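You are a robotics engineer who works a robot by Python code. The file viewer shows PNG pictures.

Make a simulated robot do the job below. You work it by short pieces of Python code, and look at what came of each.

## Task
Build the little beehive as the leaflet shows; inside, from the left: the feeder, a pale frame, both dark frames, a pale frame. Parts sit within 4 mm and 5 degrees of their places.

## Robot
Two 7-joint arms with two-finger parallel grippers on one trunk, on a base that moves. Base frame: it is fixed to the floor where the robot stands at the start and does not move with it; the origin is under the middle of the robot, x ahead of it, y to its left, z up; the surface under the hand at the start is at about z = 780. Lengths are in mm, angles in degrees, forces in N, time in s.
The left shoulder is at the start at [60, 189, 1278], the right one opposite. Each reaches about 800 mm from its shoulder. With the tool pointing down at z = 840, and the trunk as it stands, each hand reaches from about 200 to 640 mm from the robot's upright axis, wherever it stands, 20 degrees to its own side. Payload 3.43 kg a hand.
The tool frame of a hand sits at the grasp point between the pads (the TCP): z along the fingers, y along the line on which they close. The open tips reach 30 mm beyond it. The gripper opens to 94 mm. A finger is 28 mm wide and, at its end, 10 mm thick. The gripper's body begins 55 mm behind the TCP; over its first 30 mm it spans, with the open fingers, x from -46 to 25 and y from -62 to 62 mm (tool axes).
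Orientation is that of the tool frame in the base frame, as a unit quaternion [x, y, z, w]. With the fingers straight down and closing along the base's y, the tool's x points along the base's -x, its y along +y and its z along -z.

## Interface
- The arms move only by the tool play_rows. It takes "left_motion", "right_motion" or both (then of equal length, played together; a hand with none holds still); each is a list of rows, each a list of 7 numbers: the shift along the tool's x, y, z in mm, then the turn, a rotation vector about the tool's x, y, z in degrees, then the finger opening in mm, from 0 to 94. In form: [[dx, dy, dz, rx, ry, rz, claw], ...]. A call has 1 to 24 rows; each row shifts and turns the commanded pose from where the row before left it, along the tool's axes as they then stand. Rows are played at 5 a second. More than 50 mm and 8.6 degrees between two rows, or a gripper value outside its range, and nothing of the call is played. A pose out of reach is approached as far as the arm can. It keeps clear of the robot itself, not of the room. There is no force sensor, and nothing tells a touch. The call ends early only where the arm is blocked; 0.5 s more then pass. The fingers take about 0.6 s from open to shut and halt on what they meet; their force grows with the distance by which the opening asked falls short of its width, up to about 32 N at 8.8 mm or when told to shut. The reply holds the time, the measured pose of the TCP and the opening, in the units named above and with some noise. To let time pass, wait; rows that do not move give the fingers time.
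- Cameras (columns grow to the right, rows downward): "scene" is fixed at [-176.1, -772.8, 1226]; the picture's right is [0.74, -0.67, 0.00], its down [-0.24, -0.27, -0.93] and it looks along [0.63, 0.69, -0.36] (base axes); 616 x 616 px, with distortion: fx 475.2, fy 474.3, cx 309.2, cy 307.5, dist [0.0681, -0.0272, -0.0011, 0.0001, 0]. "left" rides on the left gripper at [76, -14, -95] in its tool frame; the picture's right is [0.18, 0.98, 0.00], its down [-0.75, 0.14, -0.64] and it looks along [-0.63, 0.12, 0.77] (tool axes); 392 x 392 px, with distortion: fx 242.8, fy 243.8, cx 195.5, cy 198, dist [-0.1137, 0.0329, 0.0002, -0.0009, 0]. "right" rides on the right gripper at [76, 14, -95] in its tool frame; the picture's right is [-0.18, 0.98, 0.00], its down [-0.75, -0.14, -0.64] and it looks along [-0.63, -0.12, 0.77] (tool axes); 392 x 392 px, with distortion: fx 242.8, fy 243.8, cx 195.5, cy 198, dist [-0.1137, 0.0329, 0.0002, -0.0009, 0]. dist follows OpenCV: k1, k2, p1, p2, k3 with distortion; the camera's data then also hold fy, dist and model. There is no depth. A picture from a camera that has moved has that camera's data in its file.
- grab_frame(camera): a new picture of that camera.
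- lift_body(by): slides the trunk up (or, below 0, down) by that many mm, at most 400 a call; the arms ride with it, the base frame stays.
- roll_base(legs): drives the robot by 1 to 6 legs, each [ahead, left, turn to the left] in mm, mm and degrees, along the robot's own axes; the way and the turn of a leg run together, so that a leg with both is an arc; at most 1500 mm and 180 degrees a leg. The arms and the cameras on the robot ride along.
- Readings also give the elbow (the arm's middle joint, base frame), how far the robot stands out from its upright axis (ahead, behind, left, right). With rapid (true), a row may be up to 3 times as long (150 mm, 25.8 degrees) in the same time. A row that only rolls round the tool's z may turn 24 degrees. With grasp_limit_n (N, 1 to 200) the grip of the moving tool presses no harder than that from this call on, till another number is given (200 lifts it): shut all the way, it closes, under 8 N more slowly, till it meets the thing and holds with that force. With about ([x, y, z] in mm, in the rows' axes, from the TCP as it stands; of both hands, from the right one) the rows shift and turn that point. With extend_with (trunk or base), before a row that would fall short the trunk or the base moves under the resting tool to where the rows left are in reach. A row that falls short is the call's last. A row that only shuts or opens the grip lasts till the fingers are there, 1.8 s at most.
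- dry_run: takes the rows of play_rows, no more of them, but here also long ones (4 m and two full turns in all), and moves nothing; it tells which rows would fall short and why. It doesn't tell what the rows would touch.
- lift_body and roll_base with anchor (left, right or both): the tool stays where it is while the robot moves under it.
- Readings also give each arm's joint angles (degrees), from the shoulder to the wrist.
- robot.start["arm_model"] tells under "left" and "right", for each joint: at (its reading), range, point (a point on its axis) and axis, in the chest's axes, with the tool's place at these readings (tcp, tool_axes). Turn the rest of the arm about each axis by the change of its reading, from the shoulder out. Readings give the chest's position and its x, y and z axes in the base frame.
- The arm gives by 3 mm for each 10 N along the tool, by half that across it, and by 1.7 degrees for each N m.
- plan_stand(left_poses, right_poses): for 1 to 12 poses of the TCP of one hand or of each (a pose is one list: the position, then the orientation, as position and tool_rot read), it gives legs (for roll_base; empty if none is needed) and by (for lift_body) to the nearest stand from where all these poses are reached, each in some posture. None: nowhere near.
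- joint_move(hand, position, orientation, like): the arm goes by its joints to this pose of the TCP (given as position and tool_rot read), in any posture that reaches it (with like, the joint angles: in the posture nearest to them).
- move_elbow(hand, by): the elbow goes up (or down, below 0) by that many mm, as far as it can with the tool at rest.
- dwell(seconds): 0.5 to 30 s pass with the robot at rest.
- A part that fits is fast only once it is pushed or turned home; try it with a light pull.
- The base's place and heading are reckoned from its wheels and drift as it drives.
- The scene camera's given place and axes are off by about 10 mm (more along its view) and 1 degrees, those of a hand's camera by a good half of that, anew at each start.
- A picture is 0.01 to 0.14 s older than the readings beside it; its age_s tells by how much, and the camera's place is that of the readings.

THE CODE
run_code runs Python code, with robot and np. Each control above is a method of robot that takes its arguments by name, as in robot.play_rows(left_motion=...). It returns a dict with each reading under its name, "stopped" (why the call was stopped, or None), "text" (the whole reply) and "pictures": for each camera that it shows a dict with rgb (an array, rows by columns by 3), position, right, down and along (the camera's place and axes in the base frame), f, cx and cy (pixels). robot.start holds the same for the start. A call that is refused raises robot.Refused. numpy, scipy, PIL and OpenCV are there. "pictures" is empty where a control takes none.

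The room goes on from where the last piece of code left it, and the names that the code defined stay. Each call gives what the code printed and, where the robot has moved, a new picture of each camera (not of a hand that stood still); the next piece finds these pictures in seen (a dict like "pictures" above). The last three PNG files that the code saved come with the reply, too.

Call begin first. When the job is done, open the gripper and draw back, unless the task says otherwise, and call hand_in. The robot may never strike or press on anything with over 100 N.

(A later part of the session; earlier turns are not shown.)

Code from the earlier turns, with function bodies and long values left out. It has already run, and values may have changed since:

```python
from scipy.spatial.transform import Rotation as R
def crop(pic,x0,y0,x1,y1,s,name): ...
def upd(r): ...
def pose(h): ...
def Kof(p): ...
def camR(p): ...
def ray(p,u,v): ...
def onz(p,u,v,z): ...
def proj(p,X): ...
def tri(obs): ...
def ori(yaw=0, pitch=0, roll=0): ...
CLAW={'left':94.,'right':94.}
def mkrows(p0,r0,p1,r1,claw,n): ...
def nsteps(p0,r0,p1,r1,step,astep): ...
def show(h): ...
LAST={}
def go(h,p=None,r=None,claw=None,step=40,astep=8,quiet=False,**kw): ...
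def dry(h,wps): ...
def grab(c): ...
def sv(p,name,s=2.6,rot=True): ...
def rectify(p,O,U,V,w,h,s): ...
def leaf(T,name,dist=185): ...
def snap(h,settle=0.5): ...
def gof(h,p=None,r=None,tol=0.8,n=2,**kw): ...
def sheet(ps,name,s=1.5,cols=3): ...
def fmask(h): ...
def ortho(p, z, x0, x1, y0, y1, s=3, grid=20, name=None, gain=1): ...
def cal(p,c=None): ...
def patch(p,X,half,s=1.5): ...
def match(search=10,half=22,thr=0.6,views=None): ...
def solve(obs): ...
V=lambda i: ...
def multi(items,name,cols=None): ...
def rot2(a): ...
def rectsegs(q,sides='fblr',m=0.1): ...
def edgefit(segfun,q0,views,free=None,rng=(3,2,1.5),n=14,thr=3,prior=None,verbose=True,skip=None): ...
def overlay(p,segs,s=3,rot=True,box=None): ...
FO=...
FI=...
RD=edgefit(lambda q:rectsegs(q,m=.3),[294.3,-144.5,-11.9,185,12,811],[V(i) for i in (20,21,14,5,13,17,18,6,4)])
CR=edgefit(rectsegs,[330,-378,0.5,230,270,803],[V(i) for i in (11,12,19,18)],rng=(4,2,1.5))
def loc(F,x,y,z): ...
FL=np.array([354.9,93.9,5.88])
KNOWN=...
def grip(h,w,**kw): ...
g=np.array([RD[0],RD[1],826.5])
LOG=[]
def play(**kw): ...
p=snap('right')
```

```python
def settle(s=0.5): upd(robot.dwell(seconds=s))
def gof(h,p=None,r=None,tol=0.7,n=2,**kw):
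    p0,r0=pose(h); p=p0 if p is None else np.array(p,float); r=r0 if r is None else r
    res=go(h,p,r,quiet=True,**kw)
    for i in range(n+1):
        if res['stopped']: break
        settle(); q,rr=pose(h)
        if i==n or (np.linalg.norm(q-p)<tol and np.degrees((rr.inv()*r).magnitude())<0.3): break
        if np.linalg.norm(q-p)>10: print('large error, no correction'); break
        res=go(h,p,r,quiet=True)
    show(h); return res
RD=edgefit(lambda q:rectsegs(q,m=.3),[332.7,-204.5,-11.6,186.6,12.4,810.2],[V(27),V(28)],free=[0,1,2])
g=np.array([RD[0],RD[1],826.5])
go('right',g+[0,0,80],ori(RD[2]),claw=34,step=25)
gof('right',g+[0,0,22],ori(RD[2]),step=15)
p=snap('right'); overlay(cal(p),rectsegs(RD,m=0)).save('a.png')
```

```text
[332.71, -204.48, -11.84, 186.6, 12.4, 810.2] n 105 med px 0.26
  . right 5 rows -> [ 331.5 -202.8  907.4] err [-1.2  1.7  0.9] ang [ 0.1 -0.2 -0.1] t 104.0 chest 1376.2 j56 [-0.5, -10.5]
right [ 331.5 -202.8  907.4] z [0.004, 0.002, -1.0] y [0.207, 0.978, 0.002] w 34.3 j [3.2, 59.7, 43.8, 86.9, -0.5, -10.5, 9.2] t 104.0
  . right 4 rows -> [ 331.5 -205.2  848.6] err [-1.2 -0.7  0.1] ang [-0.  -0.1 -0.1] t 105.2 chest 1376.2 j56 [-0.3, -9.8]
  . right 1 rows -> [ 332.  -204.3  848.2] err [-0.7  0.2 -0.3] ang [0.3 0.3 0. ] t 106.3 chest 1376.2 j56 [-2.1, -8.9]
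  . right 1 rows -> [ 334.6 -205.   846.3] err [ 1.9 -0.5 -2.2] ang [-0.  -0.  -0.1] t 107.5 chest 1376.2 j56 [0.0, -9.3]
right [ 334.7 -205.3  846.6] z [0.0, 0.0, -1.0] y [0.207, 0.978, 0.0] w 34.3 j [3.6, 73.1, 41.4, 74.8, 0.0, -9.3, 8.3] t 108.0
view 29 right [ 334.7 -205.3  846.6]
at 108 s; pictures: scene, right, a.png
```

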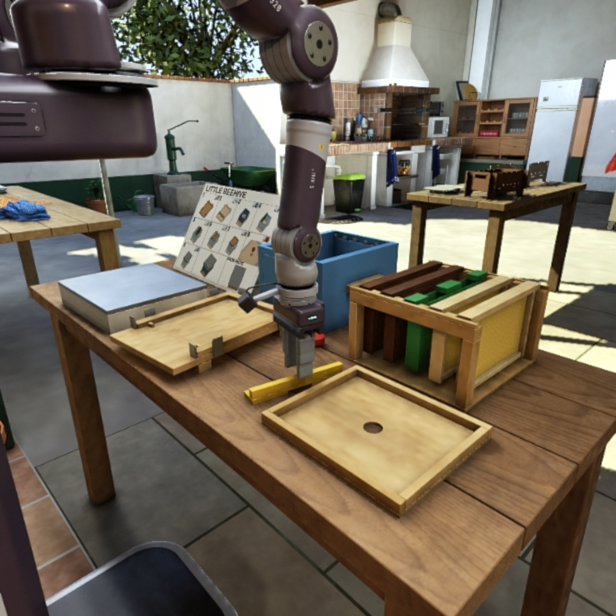

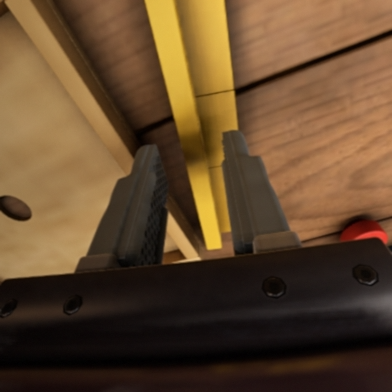

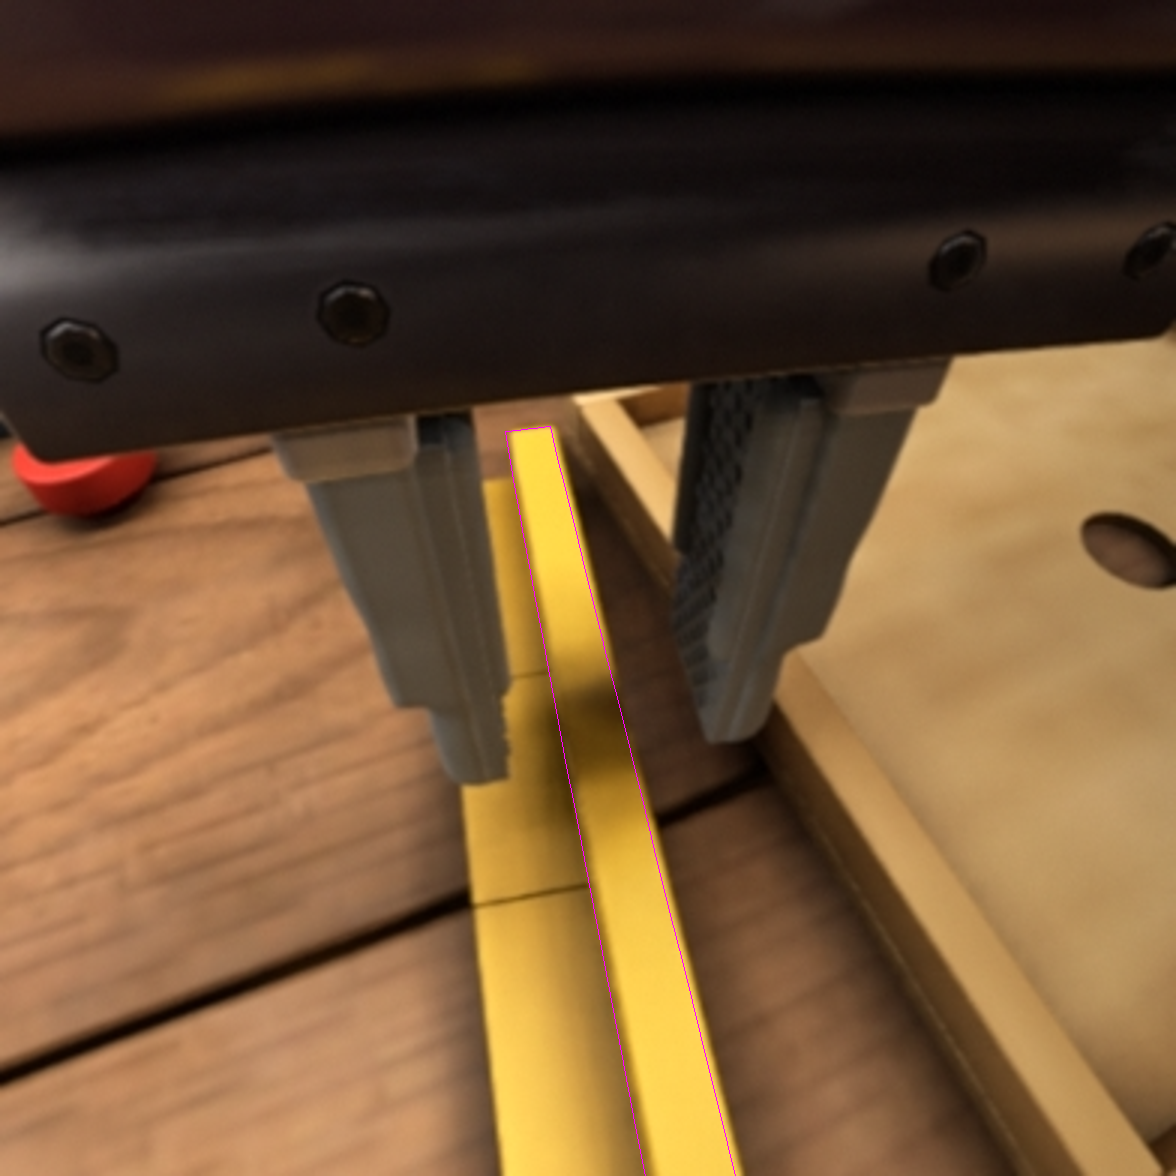

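```python
gof('right',g+[0,0,1],ori(RD[2]),step=8,n=0)
grip('right',0)
settle(); pg,rg=pose('right'); 
go('right',pg+[0,0,30],ori(RD[2]),step=10); go('right',pg+[0,0,110],ori(RD[2]),step=25)
p=snap('right'); pc,rc=pose('right')
q=edgefit(lambda q:rectsegs(q,'blr',m=.3),[RD[0]+pc[0]-pg[0],RD[1]+pc[1]-pg[1],RD[2],186.6,12.4,810.2+pc[2]-pg[2]],[cal(p)],free=[0,1,2])
overlay(cal(p),rectsegs(q,m=0)).save('a.png'); print(pg,pc, rc.inv().apply(np.r_[q[:2],q[5]]-pc))
```

```text
. right 3 rows -> [ 330.2 -204.4  828.9] err [-2.5  0.1  1.4] ang [-0.1  0.1 -0.1] t 109.3 chest 1376.2 j56 [0.1, -9.0]
right [ 330.3 -204.5  829.3] z [0.0, 0.0, -1.0] y [0.207, 0.978, 0.0] w 34.3 j [3.4, 77.0, 40.6, 71.5, 0.0, -9.1, 8.4] t 109.8
  . right 2 rows -> [ 330.5 -204.9  828.5] err [ 0.2 -0.4 -0.8] ang [-0.1  0.1  0. ] t 110.6 chest 1376.2 j56 [0.3, -8.9]
right [ 330.5 -204.9  828.5] z [-0.002, -0.002, -1.0] y [0.207, 0.978, -0.002] w 11.5 j [3.5, 77.2, 40.5, 71.3, 0.3, -8.9, 8.2] t 110.6
  . right 3 rows -> [ 333.3 -203.1  858.4] err [ 2.8  1.8 -0.1] ang [-0.1  0.1 -0.1] t 112.1 chest 1376.2 j56 [0.2, -9.7]
right [ 333.3 -203.1  858.4] z [-0.002, -0.002, -1.0] y [0.207, 0.978, -0.002] w 11.5 j [3.2, 70.5, 42.2, 76.9, 0.2, -9.7, 8.4] t 112.1
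  . right 4 rows -> [ 328.6 -205.6  941.5] err [-1.9 -0.7  3. ] ang [-0.1 -0.1 -0.1] t 113.2 chest 1376.1 j56 [0.3, -9.9]
right [ 328.6 -205.6  941.5] z [0.002, -0.002, -1.0] y [0.207, 0.978, -0.002] w 11.5 j [3.6, 52.2, 45.0, 92.4, 0.3, -9.9, 8.0] t 113.2
view 30 right [ 328.5 -205.4  941.3]
[336.64, -206.97, -13.15, 186.6, 12.4, 923.0] n 20 med px 0.91
[ 330.5 -204.9  828.5] [ 328.5 -205.4  941.3] [-8.3  0.2 18.3]
at 114 s; pictures: scene, right, a.png
```

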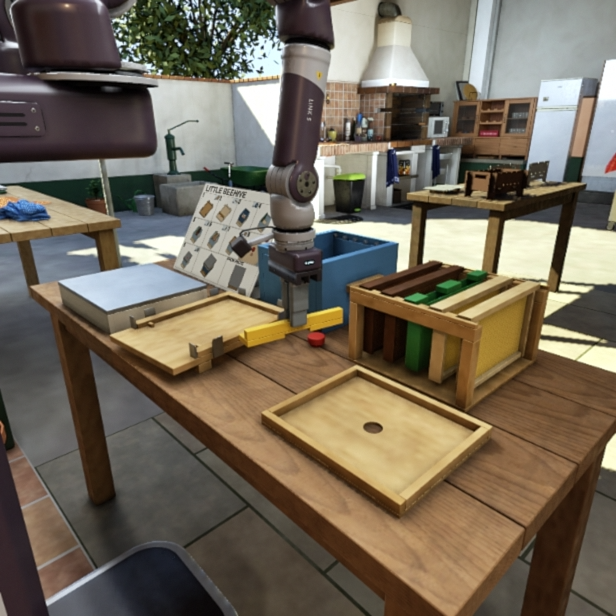

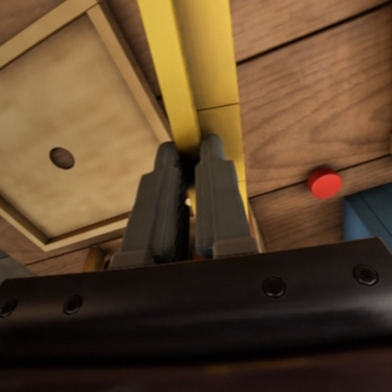

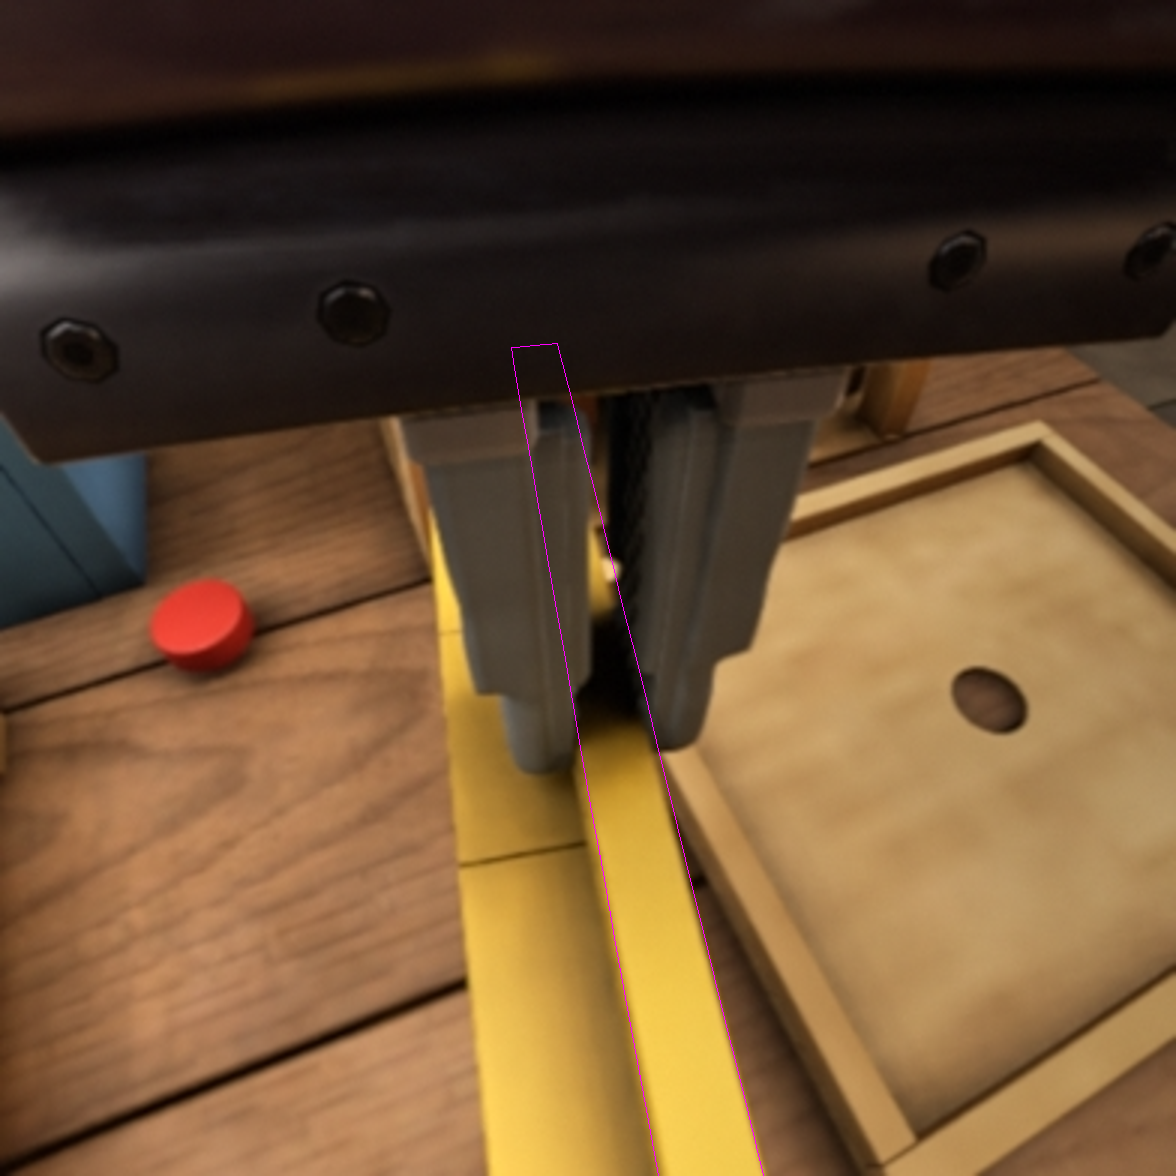

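```python
off=rg.inv().apply(np.array([RD[0],RD[1],810.2])-pg); off[1]=0; print(off)
rt=ori(FL[2]-90); lipT=loc(FL,-143.3,0,816.8+28.3); tgt=lipT-rt.apply(off); print(tgt)
go('right',[270,-40,945],ori(-50),step=30); go('right',tgt+[0,0,75],rt,step=30)
gof('right',tgt+[0,0,35],rt,step=12,n=1)
go('left',[240,330,1050],ori(-80,-12))
p=snap('left'); pr=snap('right',0)
def barsegs(c,yaw):
    F=[c[0],c[1],yaw]; z=c[2]
    return rectsegs([c[0],c[1],yaw,186.6,12.4,z],m=0)+[(loc(F,-93.3,29,z-17),loc(F,93.3,29,z-17))]+[(loc(F,s*93.3,6,z-17),loc(F,s*93.3,29,z-17)) for s in(1,-1)]
pc,rc=pose('right'); c=pc+rc.apply(off)
multi([overlay(cal(x),barsegs(c,FL[2]-90)+rectsegs(FO,m=0)+rectsegs(FI,m=0),2) for x in(p,pr)],'a.png')
```

```text
[-2.1  0.  18.3]
[212.1  81.3 863.4]
  . right 6 rows -> [267.4 -40.1 941. ] err [-2.6 -0.1 -4. ] ang [ 0.3 -0.1  0.2] t 115.6 chest 1376.2 j56 [-0.6, -12.7]
right [267.4 -40.1 941. ] z [0.003, 0.005, -1.0] y [0.764, 0.645, 0.005] w 11.5 j [-35.6, 51.2, 46.7, 94.4, -0.6, -12.7, 85.9] t 115.6
  . right 5 rows -> [213.2  80.  939.5] err [ 1.1 -1.3  1.1] ang [-0.2  0.1  0.2] t 117.1 chest 1377.0 j56 [4.9, -1.3]
right [213.2  80.  939.5] z [-0.001, -0.004, -1.0] y [0.994, 0.106, -0.002] w 11.5 j [-60.4, 54.0, 43.1, 84.3, 4.9, -1.3, 139.4] t 117.1
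  . right 4 rows -> [210.9  83.2 900.8] err [-1.2  1.9  2.4] ang [ 0.  -0.2  0. ] t 118.3 chest 1378.4 j56 [2.1, -2.9]
  . right 1 rows -> [212.4  81.8 896.3] err [ 0.3  0.5 -2.1] ang [ 0.1 -0.2  0. ] t 119.4 chest 1378.4 j56 [2.0, -3.2]
right [212.2  81.7 896.4] z [0.004, 0.002, -1.0] y [0.995, 0.103, 0.004] w 11.5 j [-60.7, 63.9, 40.8, 78.2, 2.1, -3.2, 142.6] t 119.9
  . left 11 rows -> [ 240.7  330.  1048.5] err [ 0.7 -0.  -1.5] ang [-0.  -0.1 -0.1] t 122.6 chest 1374.5 j56 [-66.9, 12.4]
left [ 240.7  330.  1048.5] z [-0.033, 0.205, -0.978] y [0.985, 0.172, 0.003] w 94.1 j [27.5, -9.7, 94.4, 86.4, -66.9, 12.4, -41.5] t 122.6
view 31 left [ 240.4  330.2 1048.1]
view 32 right [212.2  81.7 896.4]
at 123 s; pictures: scene, right, left, a.png
```

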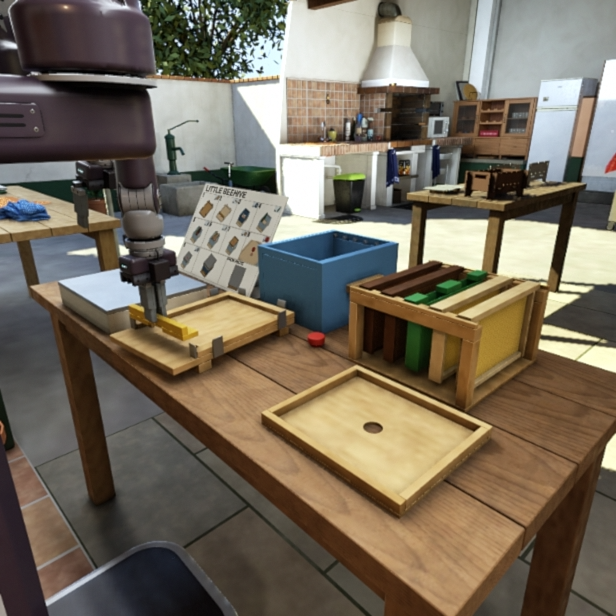

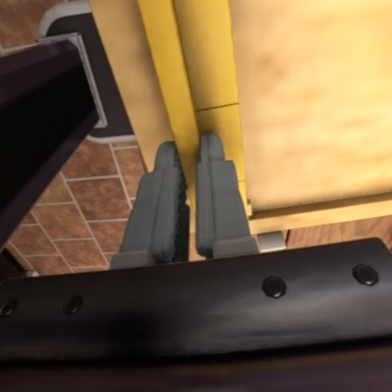

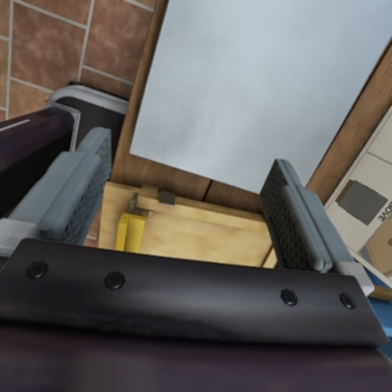

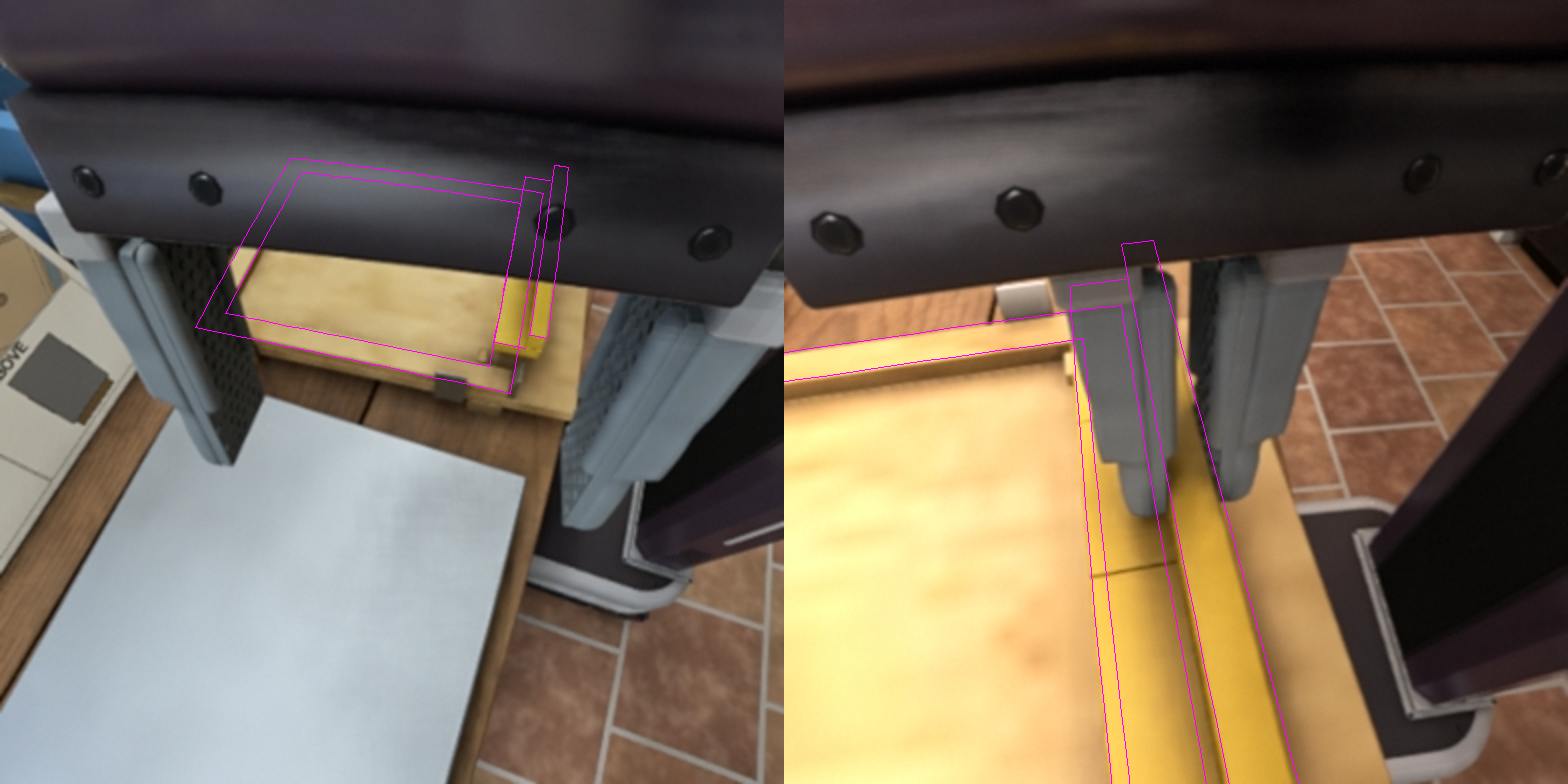

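```python
def down_to(h,T,r,step=5):
    return gof(h,T,r,step=step,n=1,tol=0.8)
down_to('right',tgt+[0,0,18],rt)
pr=snap('right',0); pc,rc=pose('right'); c=pc+rc.apply(off)
F=[c[0],c[1],FL[2]-90]
seam=[(loc(F,s*23.7,6,c[2]-17),loc(F,s*23.7,29,c[2]-17)) for s in(1,-1)]
sv(pr,'b.png',3)
overlay(cal(pr),seam+rectsegs(FO,m=0)).save('a.png')
```

```text
. right 4 rows -> [214.1  79.8 881.8] err [ 2.  -1.5  0.4] ang [-0.   0.6  0.1] t 124.2 chest 1374.5 j56 [-8.7, -3.2]
  . right 1 rows -> [211.7  81.2 880.1] err [-0.4 -0.1 -1.3] ang [-0.   0.  -0.4] t 125.3 chest 1374.5 j56 [0.5, -2.9]
right [211.9  81.4 880.3] z [0.001, -0.001, -1.0] y [0.995, 0.096, 0.001] w 11.5 j [-60.6, 66.8, 40.4, 75.7, 1.2, -2.9, 144.0] t 125.8
view 33 right [211.9  81.4 880.3]
at 126 s; pictures: scene, right, b.png, a.png
```

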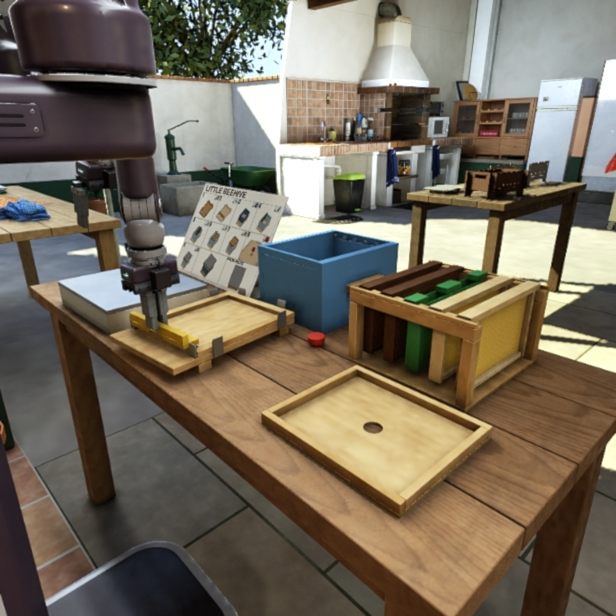

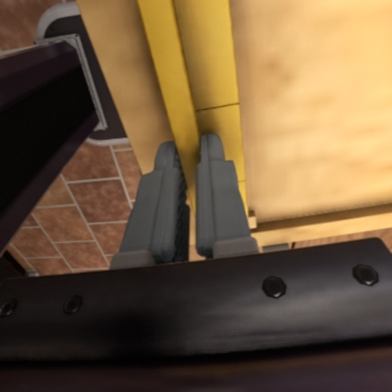

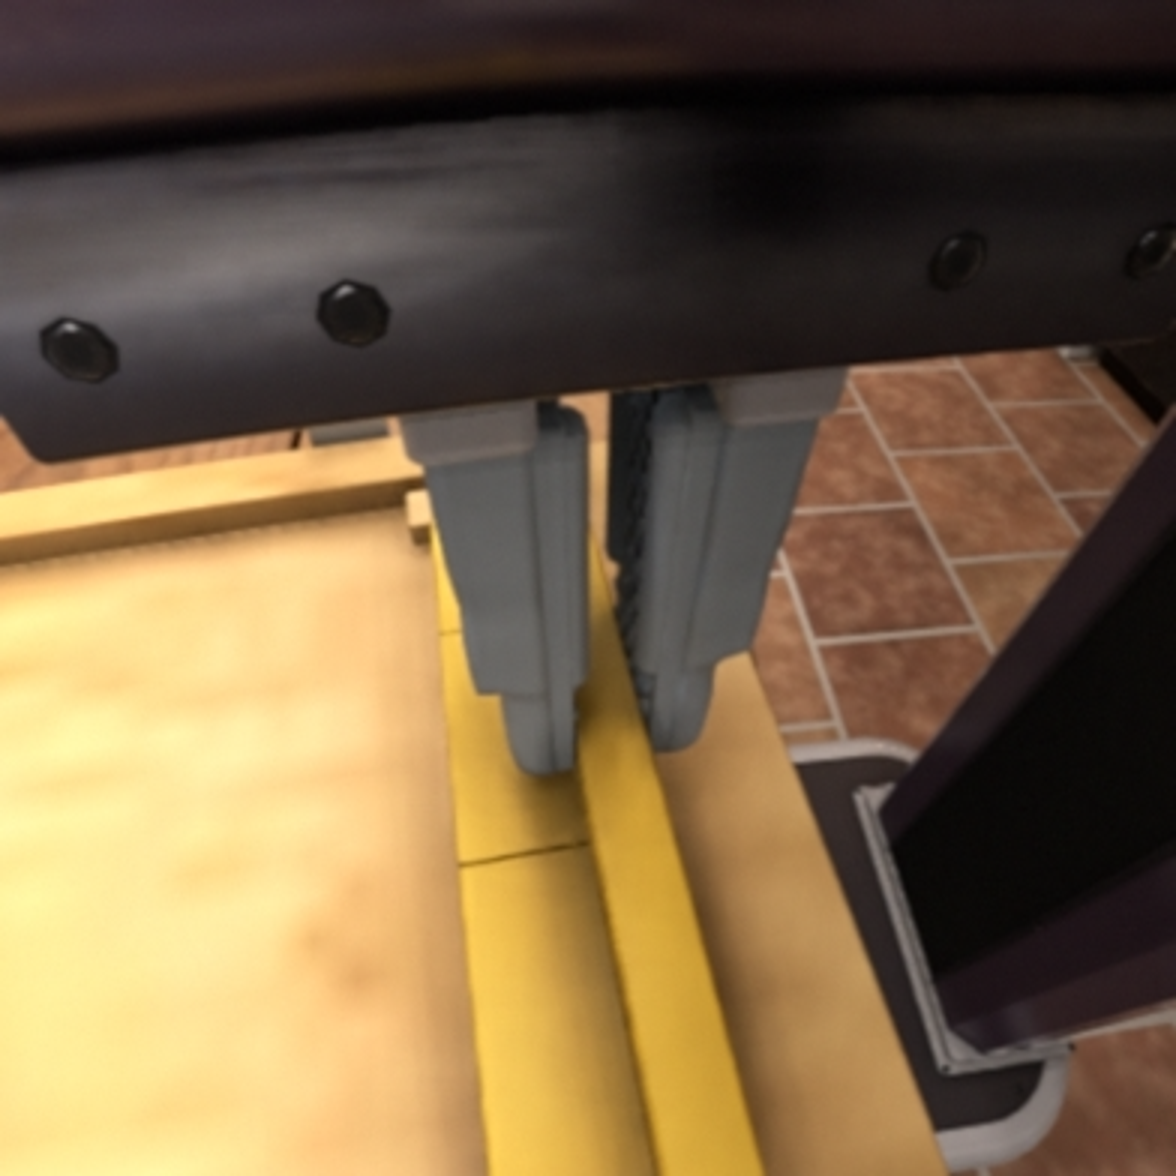

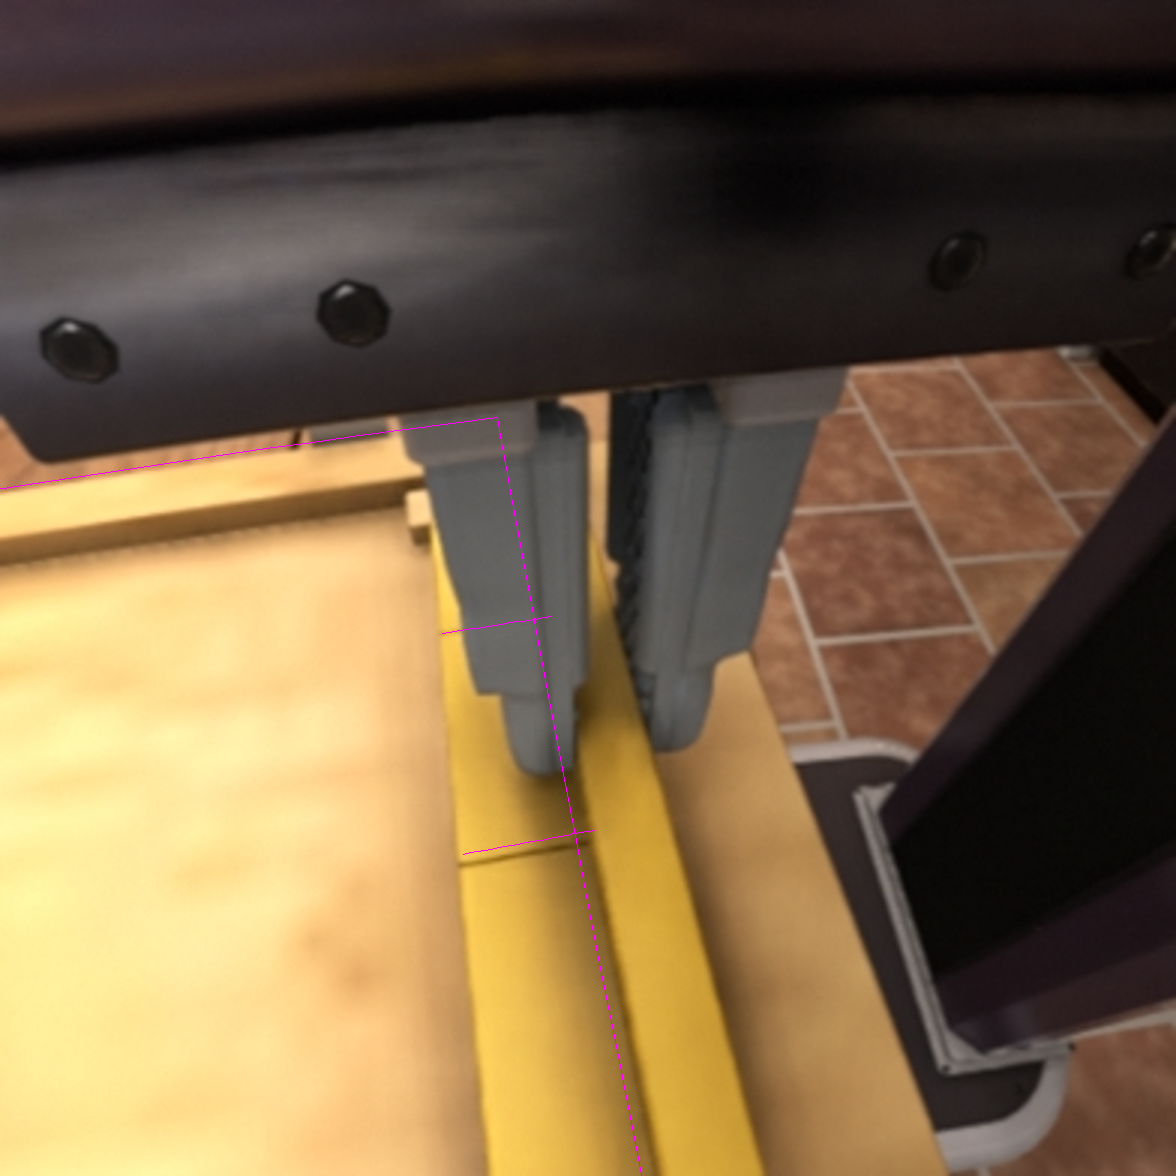

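```python
tgt2=tgt+[-0.4,-0.5,0]
go('right',tgt2+[0,0,8],rt,step=3); settle(); show('right')
go('right',tgt2+[0,0,0],rt,step=2.5); settle(); show('right')
pr=snap('right',0); sv(pr,'a.png',2.5); p=snap('left',0); crop(p,90,160,220,260,8,'b.png'); crop(grab('scene'),110,280,250,380,8,'c.png')
```

```text
. right 3 rows -> [211.2  81.7 870.9] err [-0.5  0.9 -0.5] ang [-0.2 -0.   0. ] t 126.8 chest 1374.5 j56 [2.3, -2.8]
right [211.2  81.7 870.9] z [0.0, -0.003, -1.0] y [0.995, 0.103, -0.0] w 11.5 j [-60.8, 69.2, 39.8, 73.8, 2.3, -2.8, 142.6] t 126.8
right [211.1  81.6 871. ] z [0.0, -0.003, -1.0] y [0.995, 0.103, -0.0] w 11.5 j [-60.8, 69.2, 39.8, 73.9, 2.2, -2.8, 142.6] t 127.3
  . right 4 rows -> [212.   79.4 865.2] err [ 0.3 -1.4  1.8] ang [ 0.2 -0.3  0. ] t 128.4 chest 1374.6 j56 [2.6, -3.4]
right [212.   79.4 865.2] z [0.006, 0.003, -1.0] y [0.995, 0.103, 0.006] w 11.5 j [-60.5, 70.4, 39.7, 73.0, 2.6, -3.4, 142.0] t 128.4
right [212.1  79.4 865.2] z [0.006, 0.003, -1.0] y [0.995, 0.103, 0.006] w 11.5 j [-60.5, 70.4, 39.7, 73.0, 2.5, -3.4, 142.1] t 128.9
view 34 right [212.1  79.4 865.2]
view 35 left [ 240.5  329.1 1048.8]
at 129 s; pictures: scene, right, a.png, b.png, c.png
```

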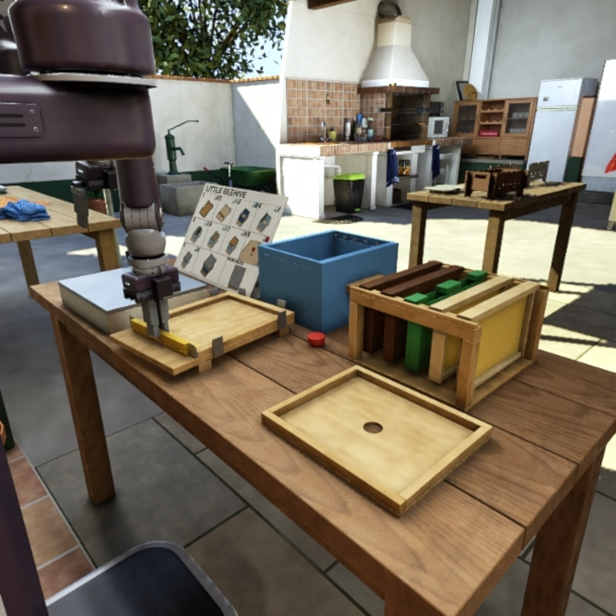

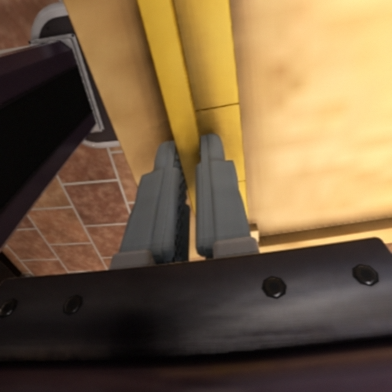

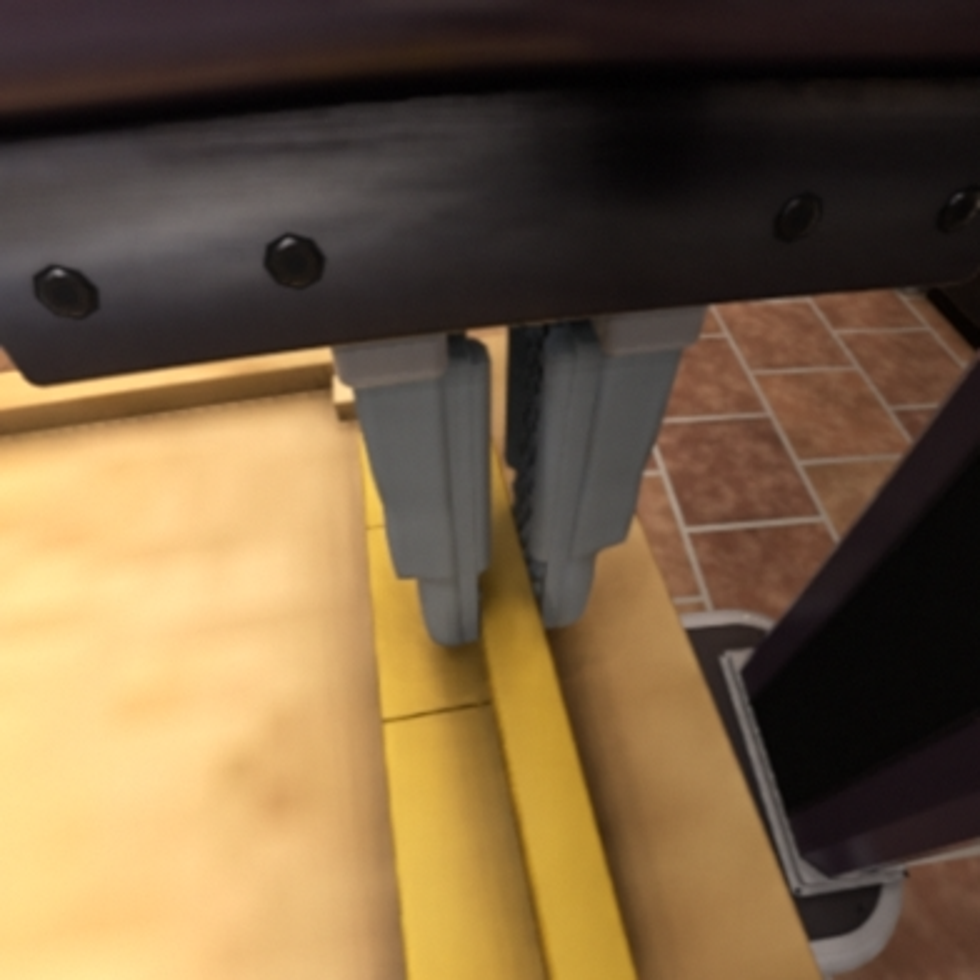

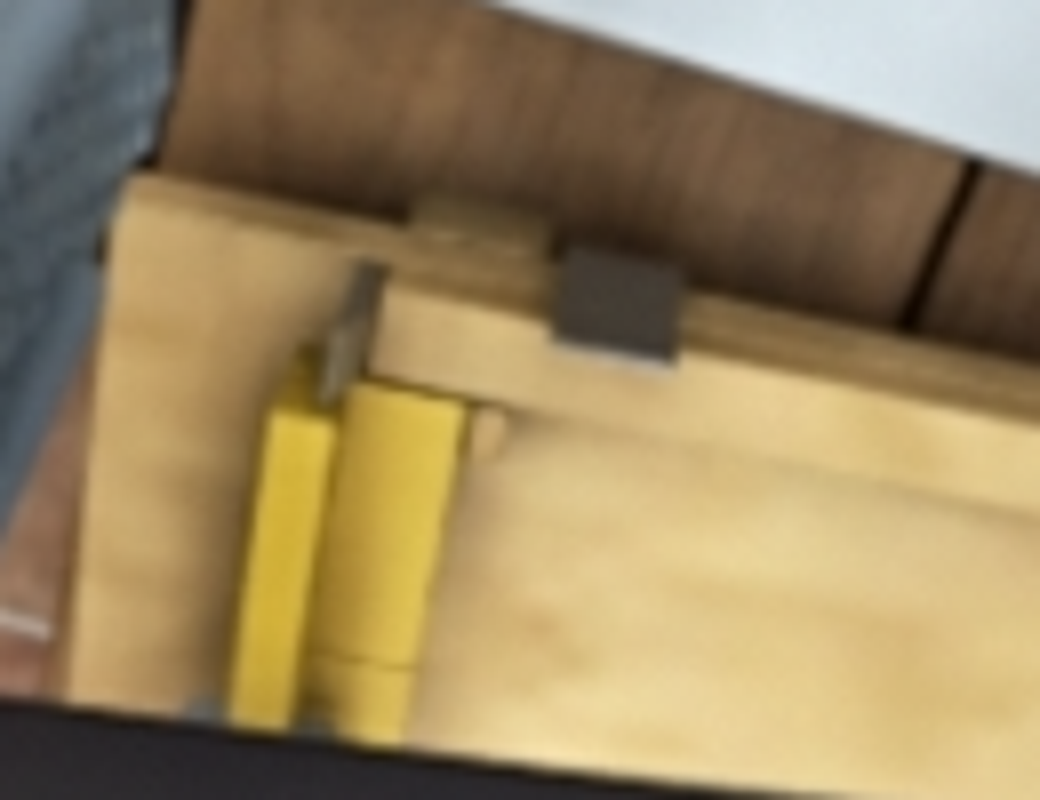

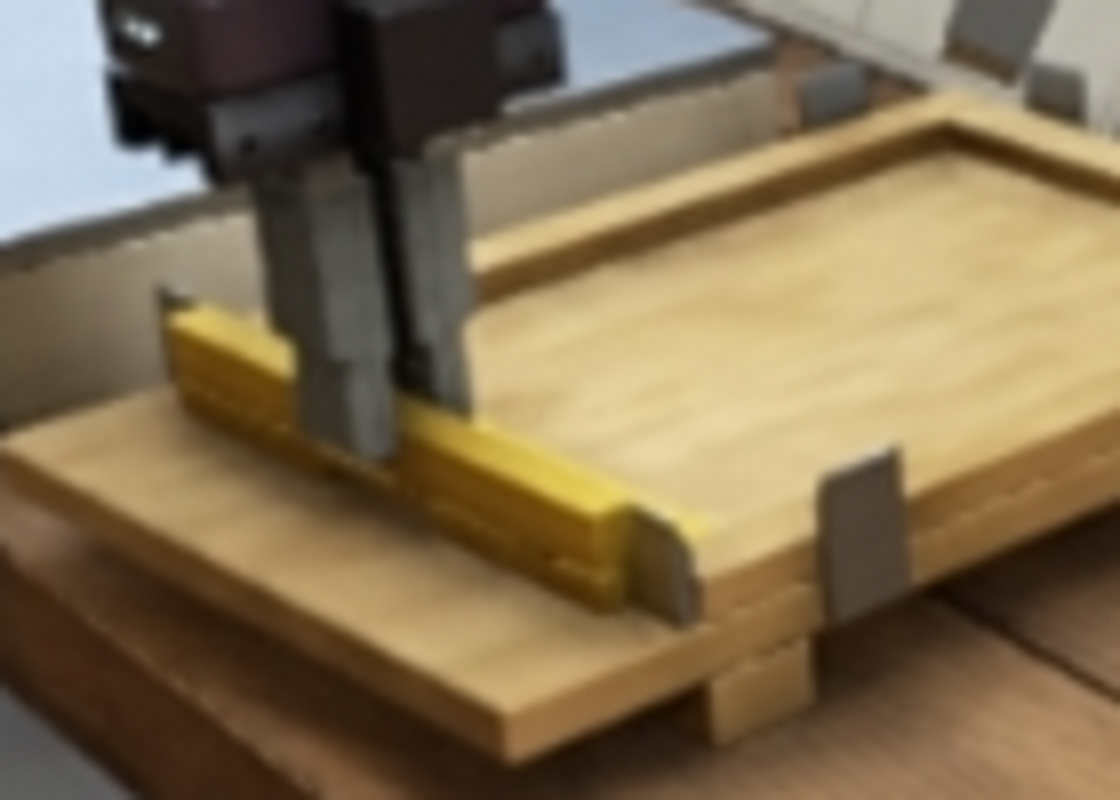

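```python
go('right',tgt2+[0,0,-0.3],rt,step=2); settle(); show('right')
grip('right',34)
go('right',pose('right')[0]+[0,0,40],rt,step=12)
go('right',[225,60,1010],ori(FL[2]-90,-10),claw=94); pa=snap('right')
go('right',[260,40,1010],ori(0,-20)); pb=snap('right')
q=edgefit(lambda q:rectsegs(q,m=.3),[lipT[0],lipT[1],FL[2]-90,186.6,12.4,845],[cal(pa),cal(pb)],free=[0,1,2,5])
print('local',rot2(-FL[2])@(q[:2]-FL[:2]))
FO2=edgefit(lambda q:rectsegs(q,'blr'),FO,[cal(pa),cal(pb)],free=[0,1,2])
multi([ortho(cal(x),829,170,280,-60,220,5,0) for x in (pa,pb)],'a.png',1)
```

```text
. right 2 rows -> [211.3  79.8 864.6] err [-0.4 -1.   1.5] ang [0.2 0.2 0.1] t 130.0 chest 1375.4 j56 [-2.5, -2.8]
right [211.3  79.8 864.6] z [-0.003, 0.003, -1.0] y [0.995, 0.105, -0.003] w 11.5 j [-60.5, 70.4, 39.8, 72.5, -2.5, -2.8, 147.1] t 130.0
right [211.3  79.9 864.6] z [-0.003, 0.003, -1.0] y [0.995, 0.105, -0.003] w 11.5 j [-60.5, 70.4, 39.7, 72.6, -2.6, -2.8, 147.1] t 130.5
  . right 2 rows -> [210.8  80.7 861.7] err [-0.5  0.8 -2.9] ang [-0.2 -0.   0. ] t 131.5 chest 1375.7 j56 [-2.8, -2.8]
right [210.8  80.7 861.7] z [-0.003, -0.0, -1.0] y [0.995, 0.105, -0.003] w 34.0 j [-60.6, 71.1, 39.5, 72.1, -2.8, -2.8, 147.4] t 131.5
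  . right 4 rows -> [210.3  81.5 900.9] err [-0.5  0.8 -0.8] ang [0.2 0.2 0.1] t 132.6 chest 1375.7 j56 [-2.3, -3.0]
right [210.3  81.5 900.9] z [-0.003, 0.003, -1.0] y [0.995, 0.105, -0.003] w 34.0 j [-60.9, 62.3, 41.2, 79.4, -2.3, -3.0, 147.1] t 132.6
  . right 3 rows -> [ 224.4   61.  1010.1] err [-0.6  1.   0.1] ang [-0.2 -0.5 -0.3] t 134.4 chest 1382.1 j56 [-23.3, -16.5]
right [ 224.4   61.  1010.1] z [-0.008, 0.169, -0.986] y [0.995, 0.097, 0.008] w 93.5 j [-52.2, 44.0, 37.5, 106.2, -23.3, -16.5, 159.4] t 134.4
view 36 right [ 224.3   60.9 1010.1]
  . right 11 rows -> [ 249.7   44.4 1009.9] err [-10.3   4.4  -0.1] ang [ -2.6  -2.5 -28.6] t 137.1 chest 1382.1 j56 [-104.6, -15.8]
!! ['right hand out of reach, approached as far as the arm can: row 8 (row 8: joint 7 at its end (1 is at the shoulder); short by 3.0 mm and 6.0 degrees)']
right [ 249.7   44.4 1009.9] z [-0.271, 0.113, -0.956] y [0.479, 0.877, -0.032] w 93.5 j [-40.6, 66.6, -0.6, 117.7, -104.6, -15.8, 173.6] t 137.1
view 37 right [ 250.    44.6 1010. ]
[212.57, 79.77, -83.81, 186.6, 12.4, 843.29] n 98 med px 0.27
local [-143.     0.5]
[261.61, 86.27, 4.96, 270.0, 229.51, 828.89] n 31 med px 0.49
at 138 s; pictures: scene, right, a.png
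```

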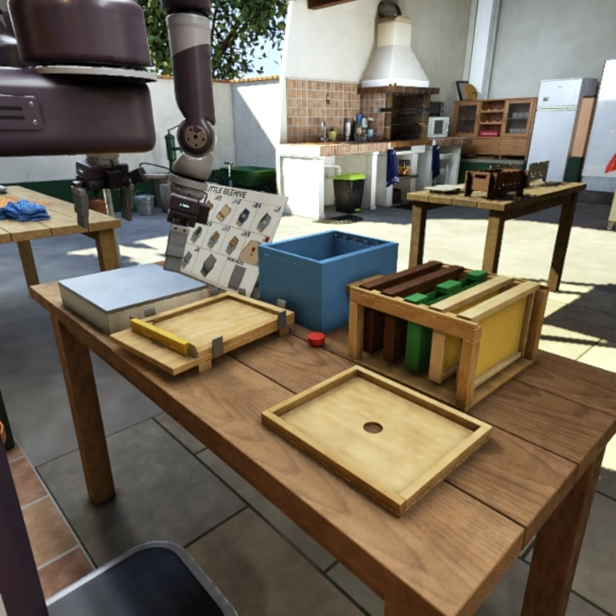

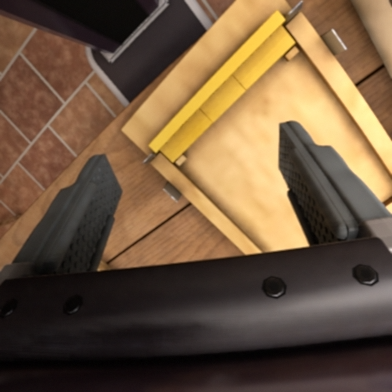

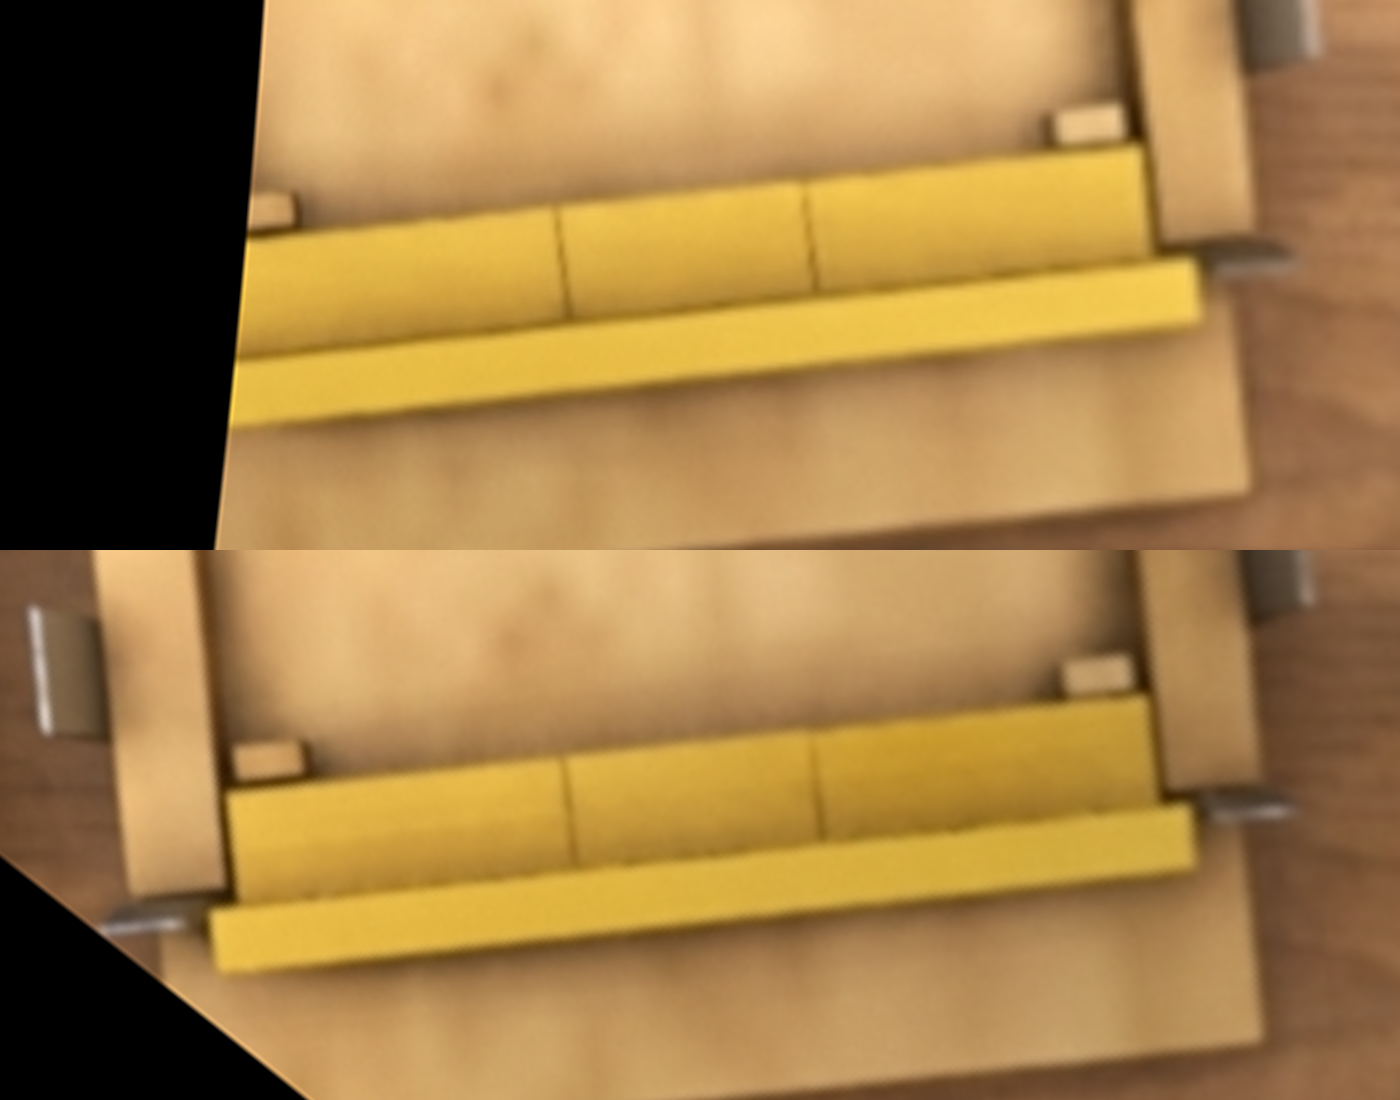

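```python
def jm(h,p,r,like=None):
    kw=dict(hand=h,position=[float(x) for x in p],orientation=[float(x) for x in r.as_quat()])
    if like is not None: kw['like']=like
    res=upd(robot.joint_move(**kw)); 
    ex=[l for l in res['text'].split('\n') if l and not l.startswith(KNOWN)]
    if ex or res['stopped']: print(ex,res['stopped'])
    show(h); return res
go('right',[280,0,1090],ori(-60,-10))
jm('right',[400,-200,1180],ori(),[1.9,19.9,24.2,110,0,25.6,-2.2])
go('left',[330,330,1150],ori())
print(robot.plan_stand(left_poses=[[660,160,940,0,1,0,0],[660,160,1010,0,1,0,0],[343,198,990,0,1,0,0]],right_poses=[[660,-50,940,0,1,0,0],[660,-50,1010,0,1,0,0],[365,-10,990,0,1,0,0]])['text'])
dry('left',[([660,160,1010],ori()),([660,160,940],ori())]); dry('right',[([660,-50,1010],ori()),([660,-50,940],ori())])
```

```text
. right 4 rows -> [ 276.6    2.3 1089.7] err [-3.4  2.3 -0.3] ang [-0.1  0.1  0.2] t 139.4 chest 1382.1 j56 [-73.0, -10.4]
right [ 276.6    2.3 1089.7] z [-0.089, 0.148, -0.985] y [0.864, 0.503, -0.003] w 93.5 j [-34.3, 45.4, 6.9, 130.1, -73.0, -10.4, 166.9] t 139.4
right [ 401.  -200.6 1181.2] z [0.002, 0.0, -1.0] y [0.0, 1.0, 0.0] w 93.5 j [2.1, 34.7, -6.2, 127.5, 0.2, 23.9, -2.3] t 142.4
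  . left 11 rows -> [ 330.1  331.8 1150.5] err [0.1 1.8 0.5] ang [-0.   0.5  0. ] t 145.6 chest 1374.0 j56 [-0.5, 20.1]
left [ 330.1  331.8 1150.5] z [-0.008, 0.0, -1.0] y [0.0, 1.0, 0.0] w 94.1 j [27.7, 11.7, 40.9, 107.6, -0.5, 20.1, -27.2] t 145.6
legs: [[150.0, 0.0, 0.0], [0.0, 0.0, 15.0]]
by: -200.0
left hand would fall short: row 1, 2 (row 1: joint 6 at its end (1 is at the shoulder); short by 44.0 mm and 0.0 degrees; no clear posture reaches the last pose from here; it does with the base 100.0 mm ahead and 0.0 to the left; with extend_with the robot looks for a place from which the rows are in reach)
right hand would fall short: row 1, 2 (row 1: joint 6 at its end (1 is at the shoulder); short by 62.0 mm and 0.0 degrees; no clear posture reaches the last pose from here; it does with the base 100.0 mm ahead and 0.0 to the left and the trunk moved by -150.0; with extend_with the robot looks for a place from which the rows are in reach)
at 146 s; pictures: scene, right, left
```

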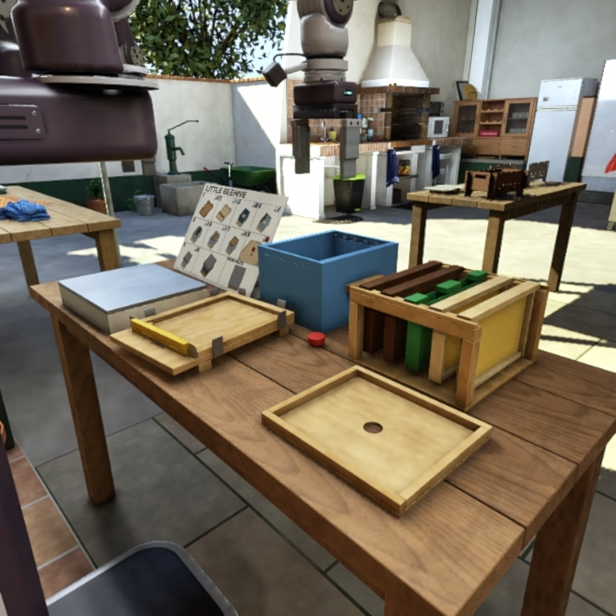

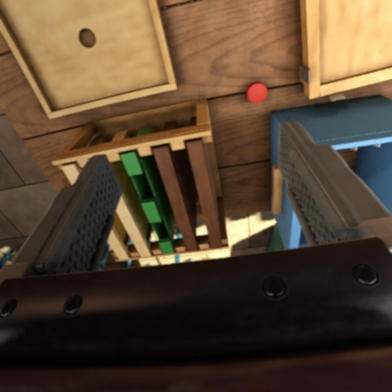

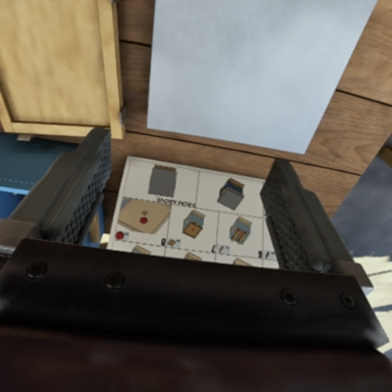

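```python
p=V(33)
for u,v in [(885,810),(1176,420),(945,1020),(1176,830)]:
    o,d=ray(p,392-u/3,392-v/3); print(o,[ (o+d*(y-o[1])/d[1]).round() for y in(-60,-40,40,60)],np.degrees(np.arctan2(d[1],d[0])))
p=V(31)
for u,v in [(638,555),(784,365),(670,570),(784,545)]:
    o,d=ray(p,392-u/2,392-v/2); print(o,[ (o+d*(y-o[1])/d[1]).round() for y in(-60,-40,40,60)],np.degrees(np.arctan2(d[1],d[0])))
```

```text
[221.1 150.1 969.4] [array([-48., -60., 389.]), array([-23., -40., 445.]), array([ 80.,  40., 666.]), array([106.,  60., 721.])] -142.0486260224672
[221.1 150.1 969.4] [array([-45., -60., 794.]), array([-19., -40., 811.]), array([ 82.,  40., 878.]), array([107.,  60., 894.])] -141.66479367272908
[221.1 150.1 969.4] [array([ -890.,   -60., -1489.]), array([ -784.,   -40., -1255.]), array([-361.,   40., -319.]), array([-255.,   60.,  -85.])] -169.29556506055079
[221.1 150.1 969.4] [array([-460.,  -60.,  209.]), array([-396.,  -40.,  281.]), array([-136.,   40.,  571.]), array([-71.,  60., 643.])] -162.8698144619373
[ 218.   378.4 1158.7] [array([-317.,  -60., -325.]), array([-292.,  -40., -257.]), array([-195.,   40.,   13.]), array([-170.,   60.,   81.])] -140.64834939681802
[ 218.   378.4 1158.7] [array([-109.,  -60.,  651.]), array([-94., -40., 675.]), array([-35.,  40., 767.]), array([-20.,  60., 790.])] -126.73385619503351
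[ 218.   378.4 1158.7] [array([-433.,  -60., -368.]), array([-404.,  -40., -298.]), array([-285.,   40.,  -20.]), array([-255.,   60.,   50.])] -146.05110711688678
[ 218.   378.4 1158.7] [array([-471.,  -60.,   96.]), array([-439.,  -40.,  145.]), array([-314.,   40.,  339.]), array([-282.,   60.,  387.])] -147.51763899450032
at 146 s; pictures: none, as the robot has not moved
```

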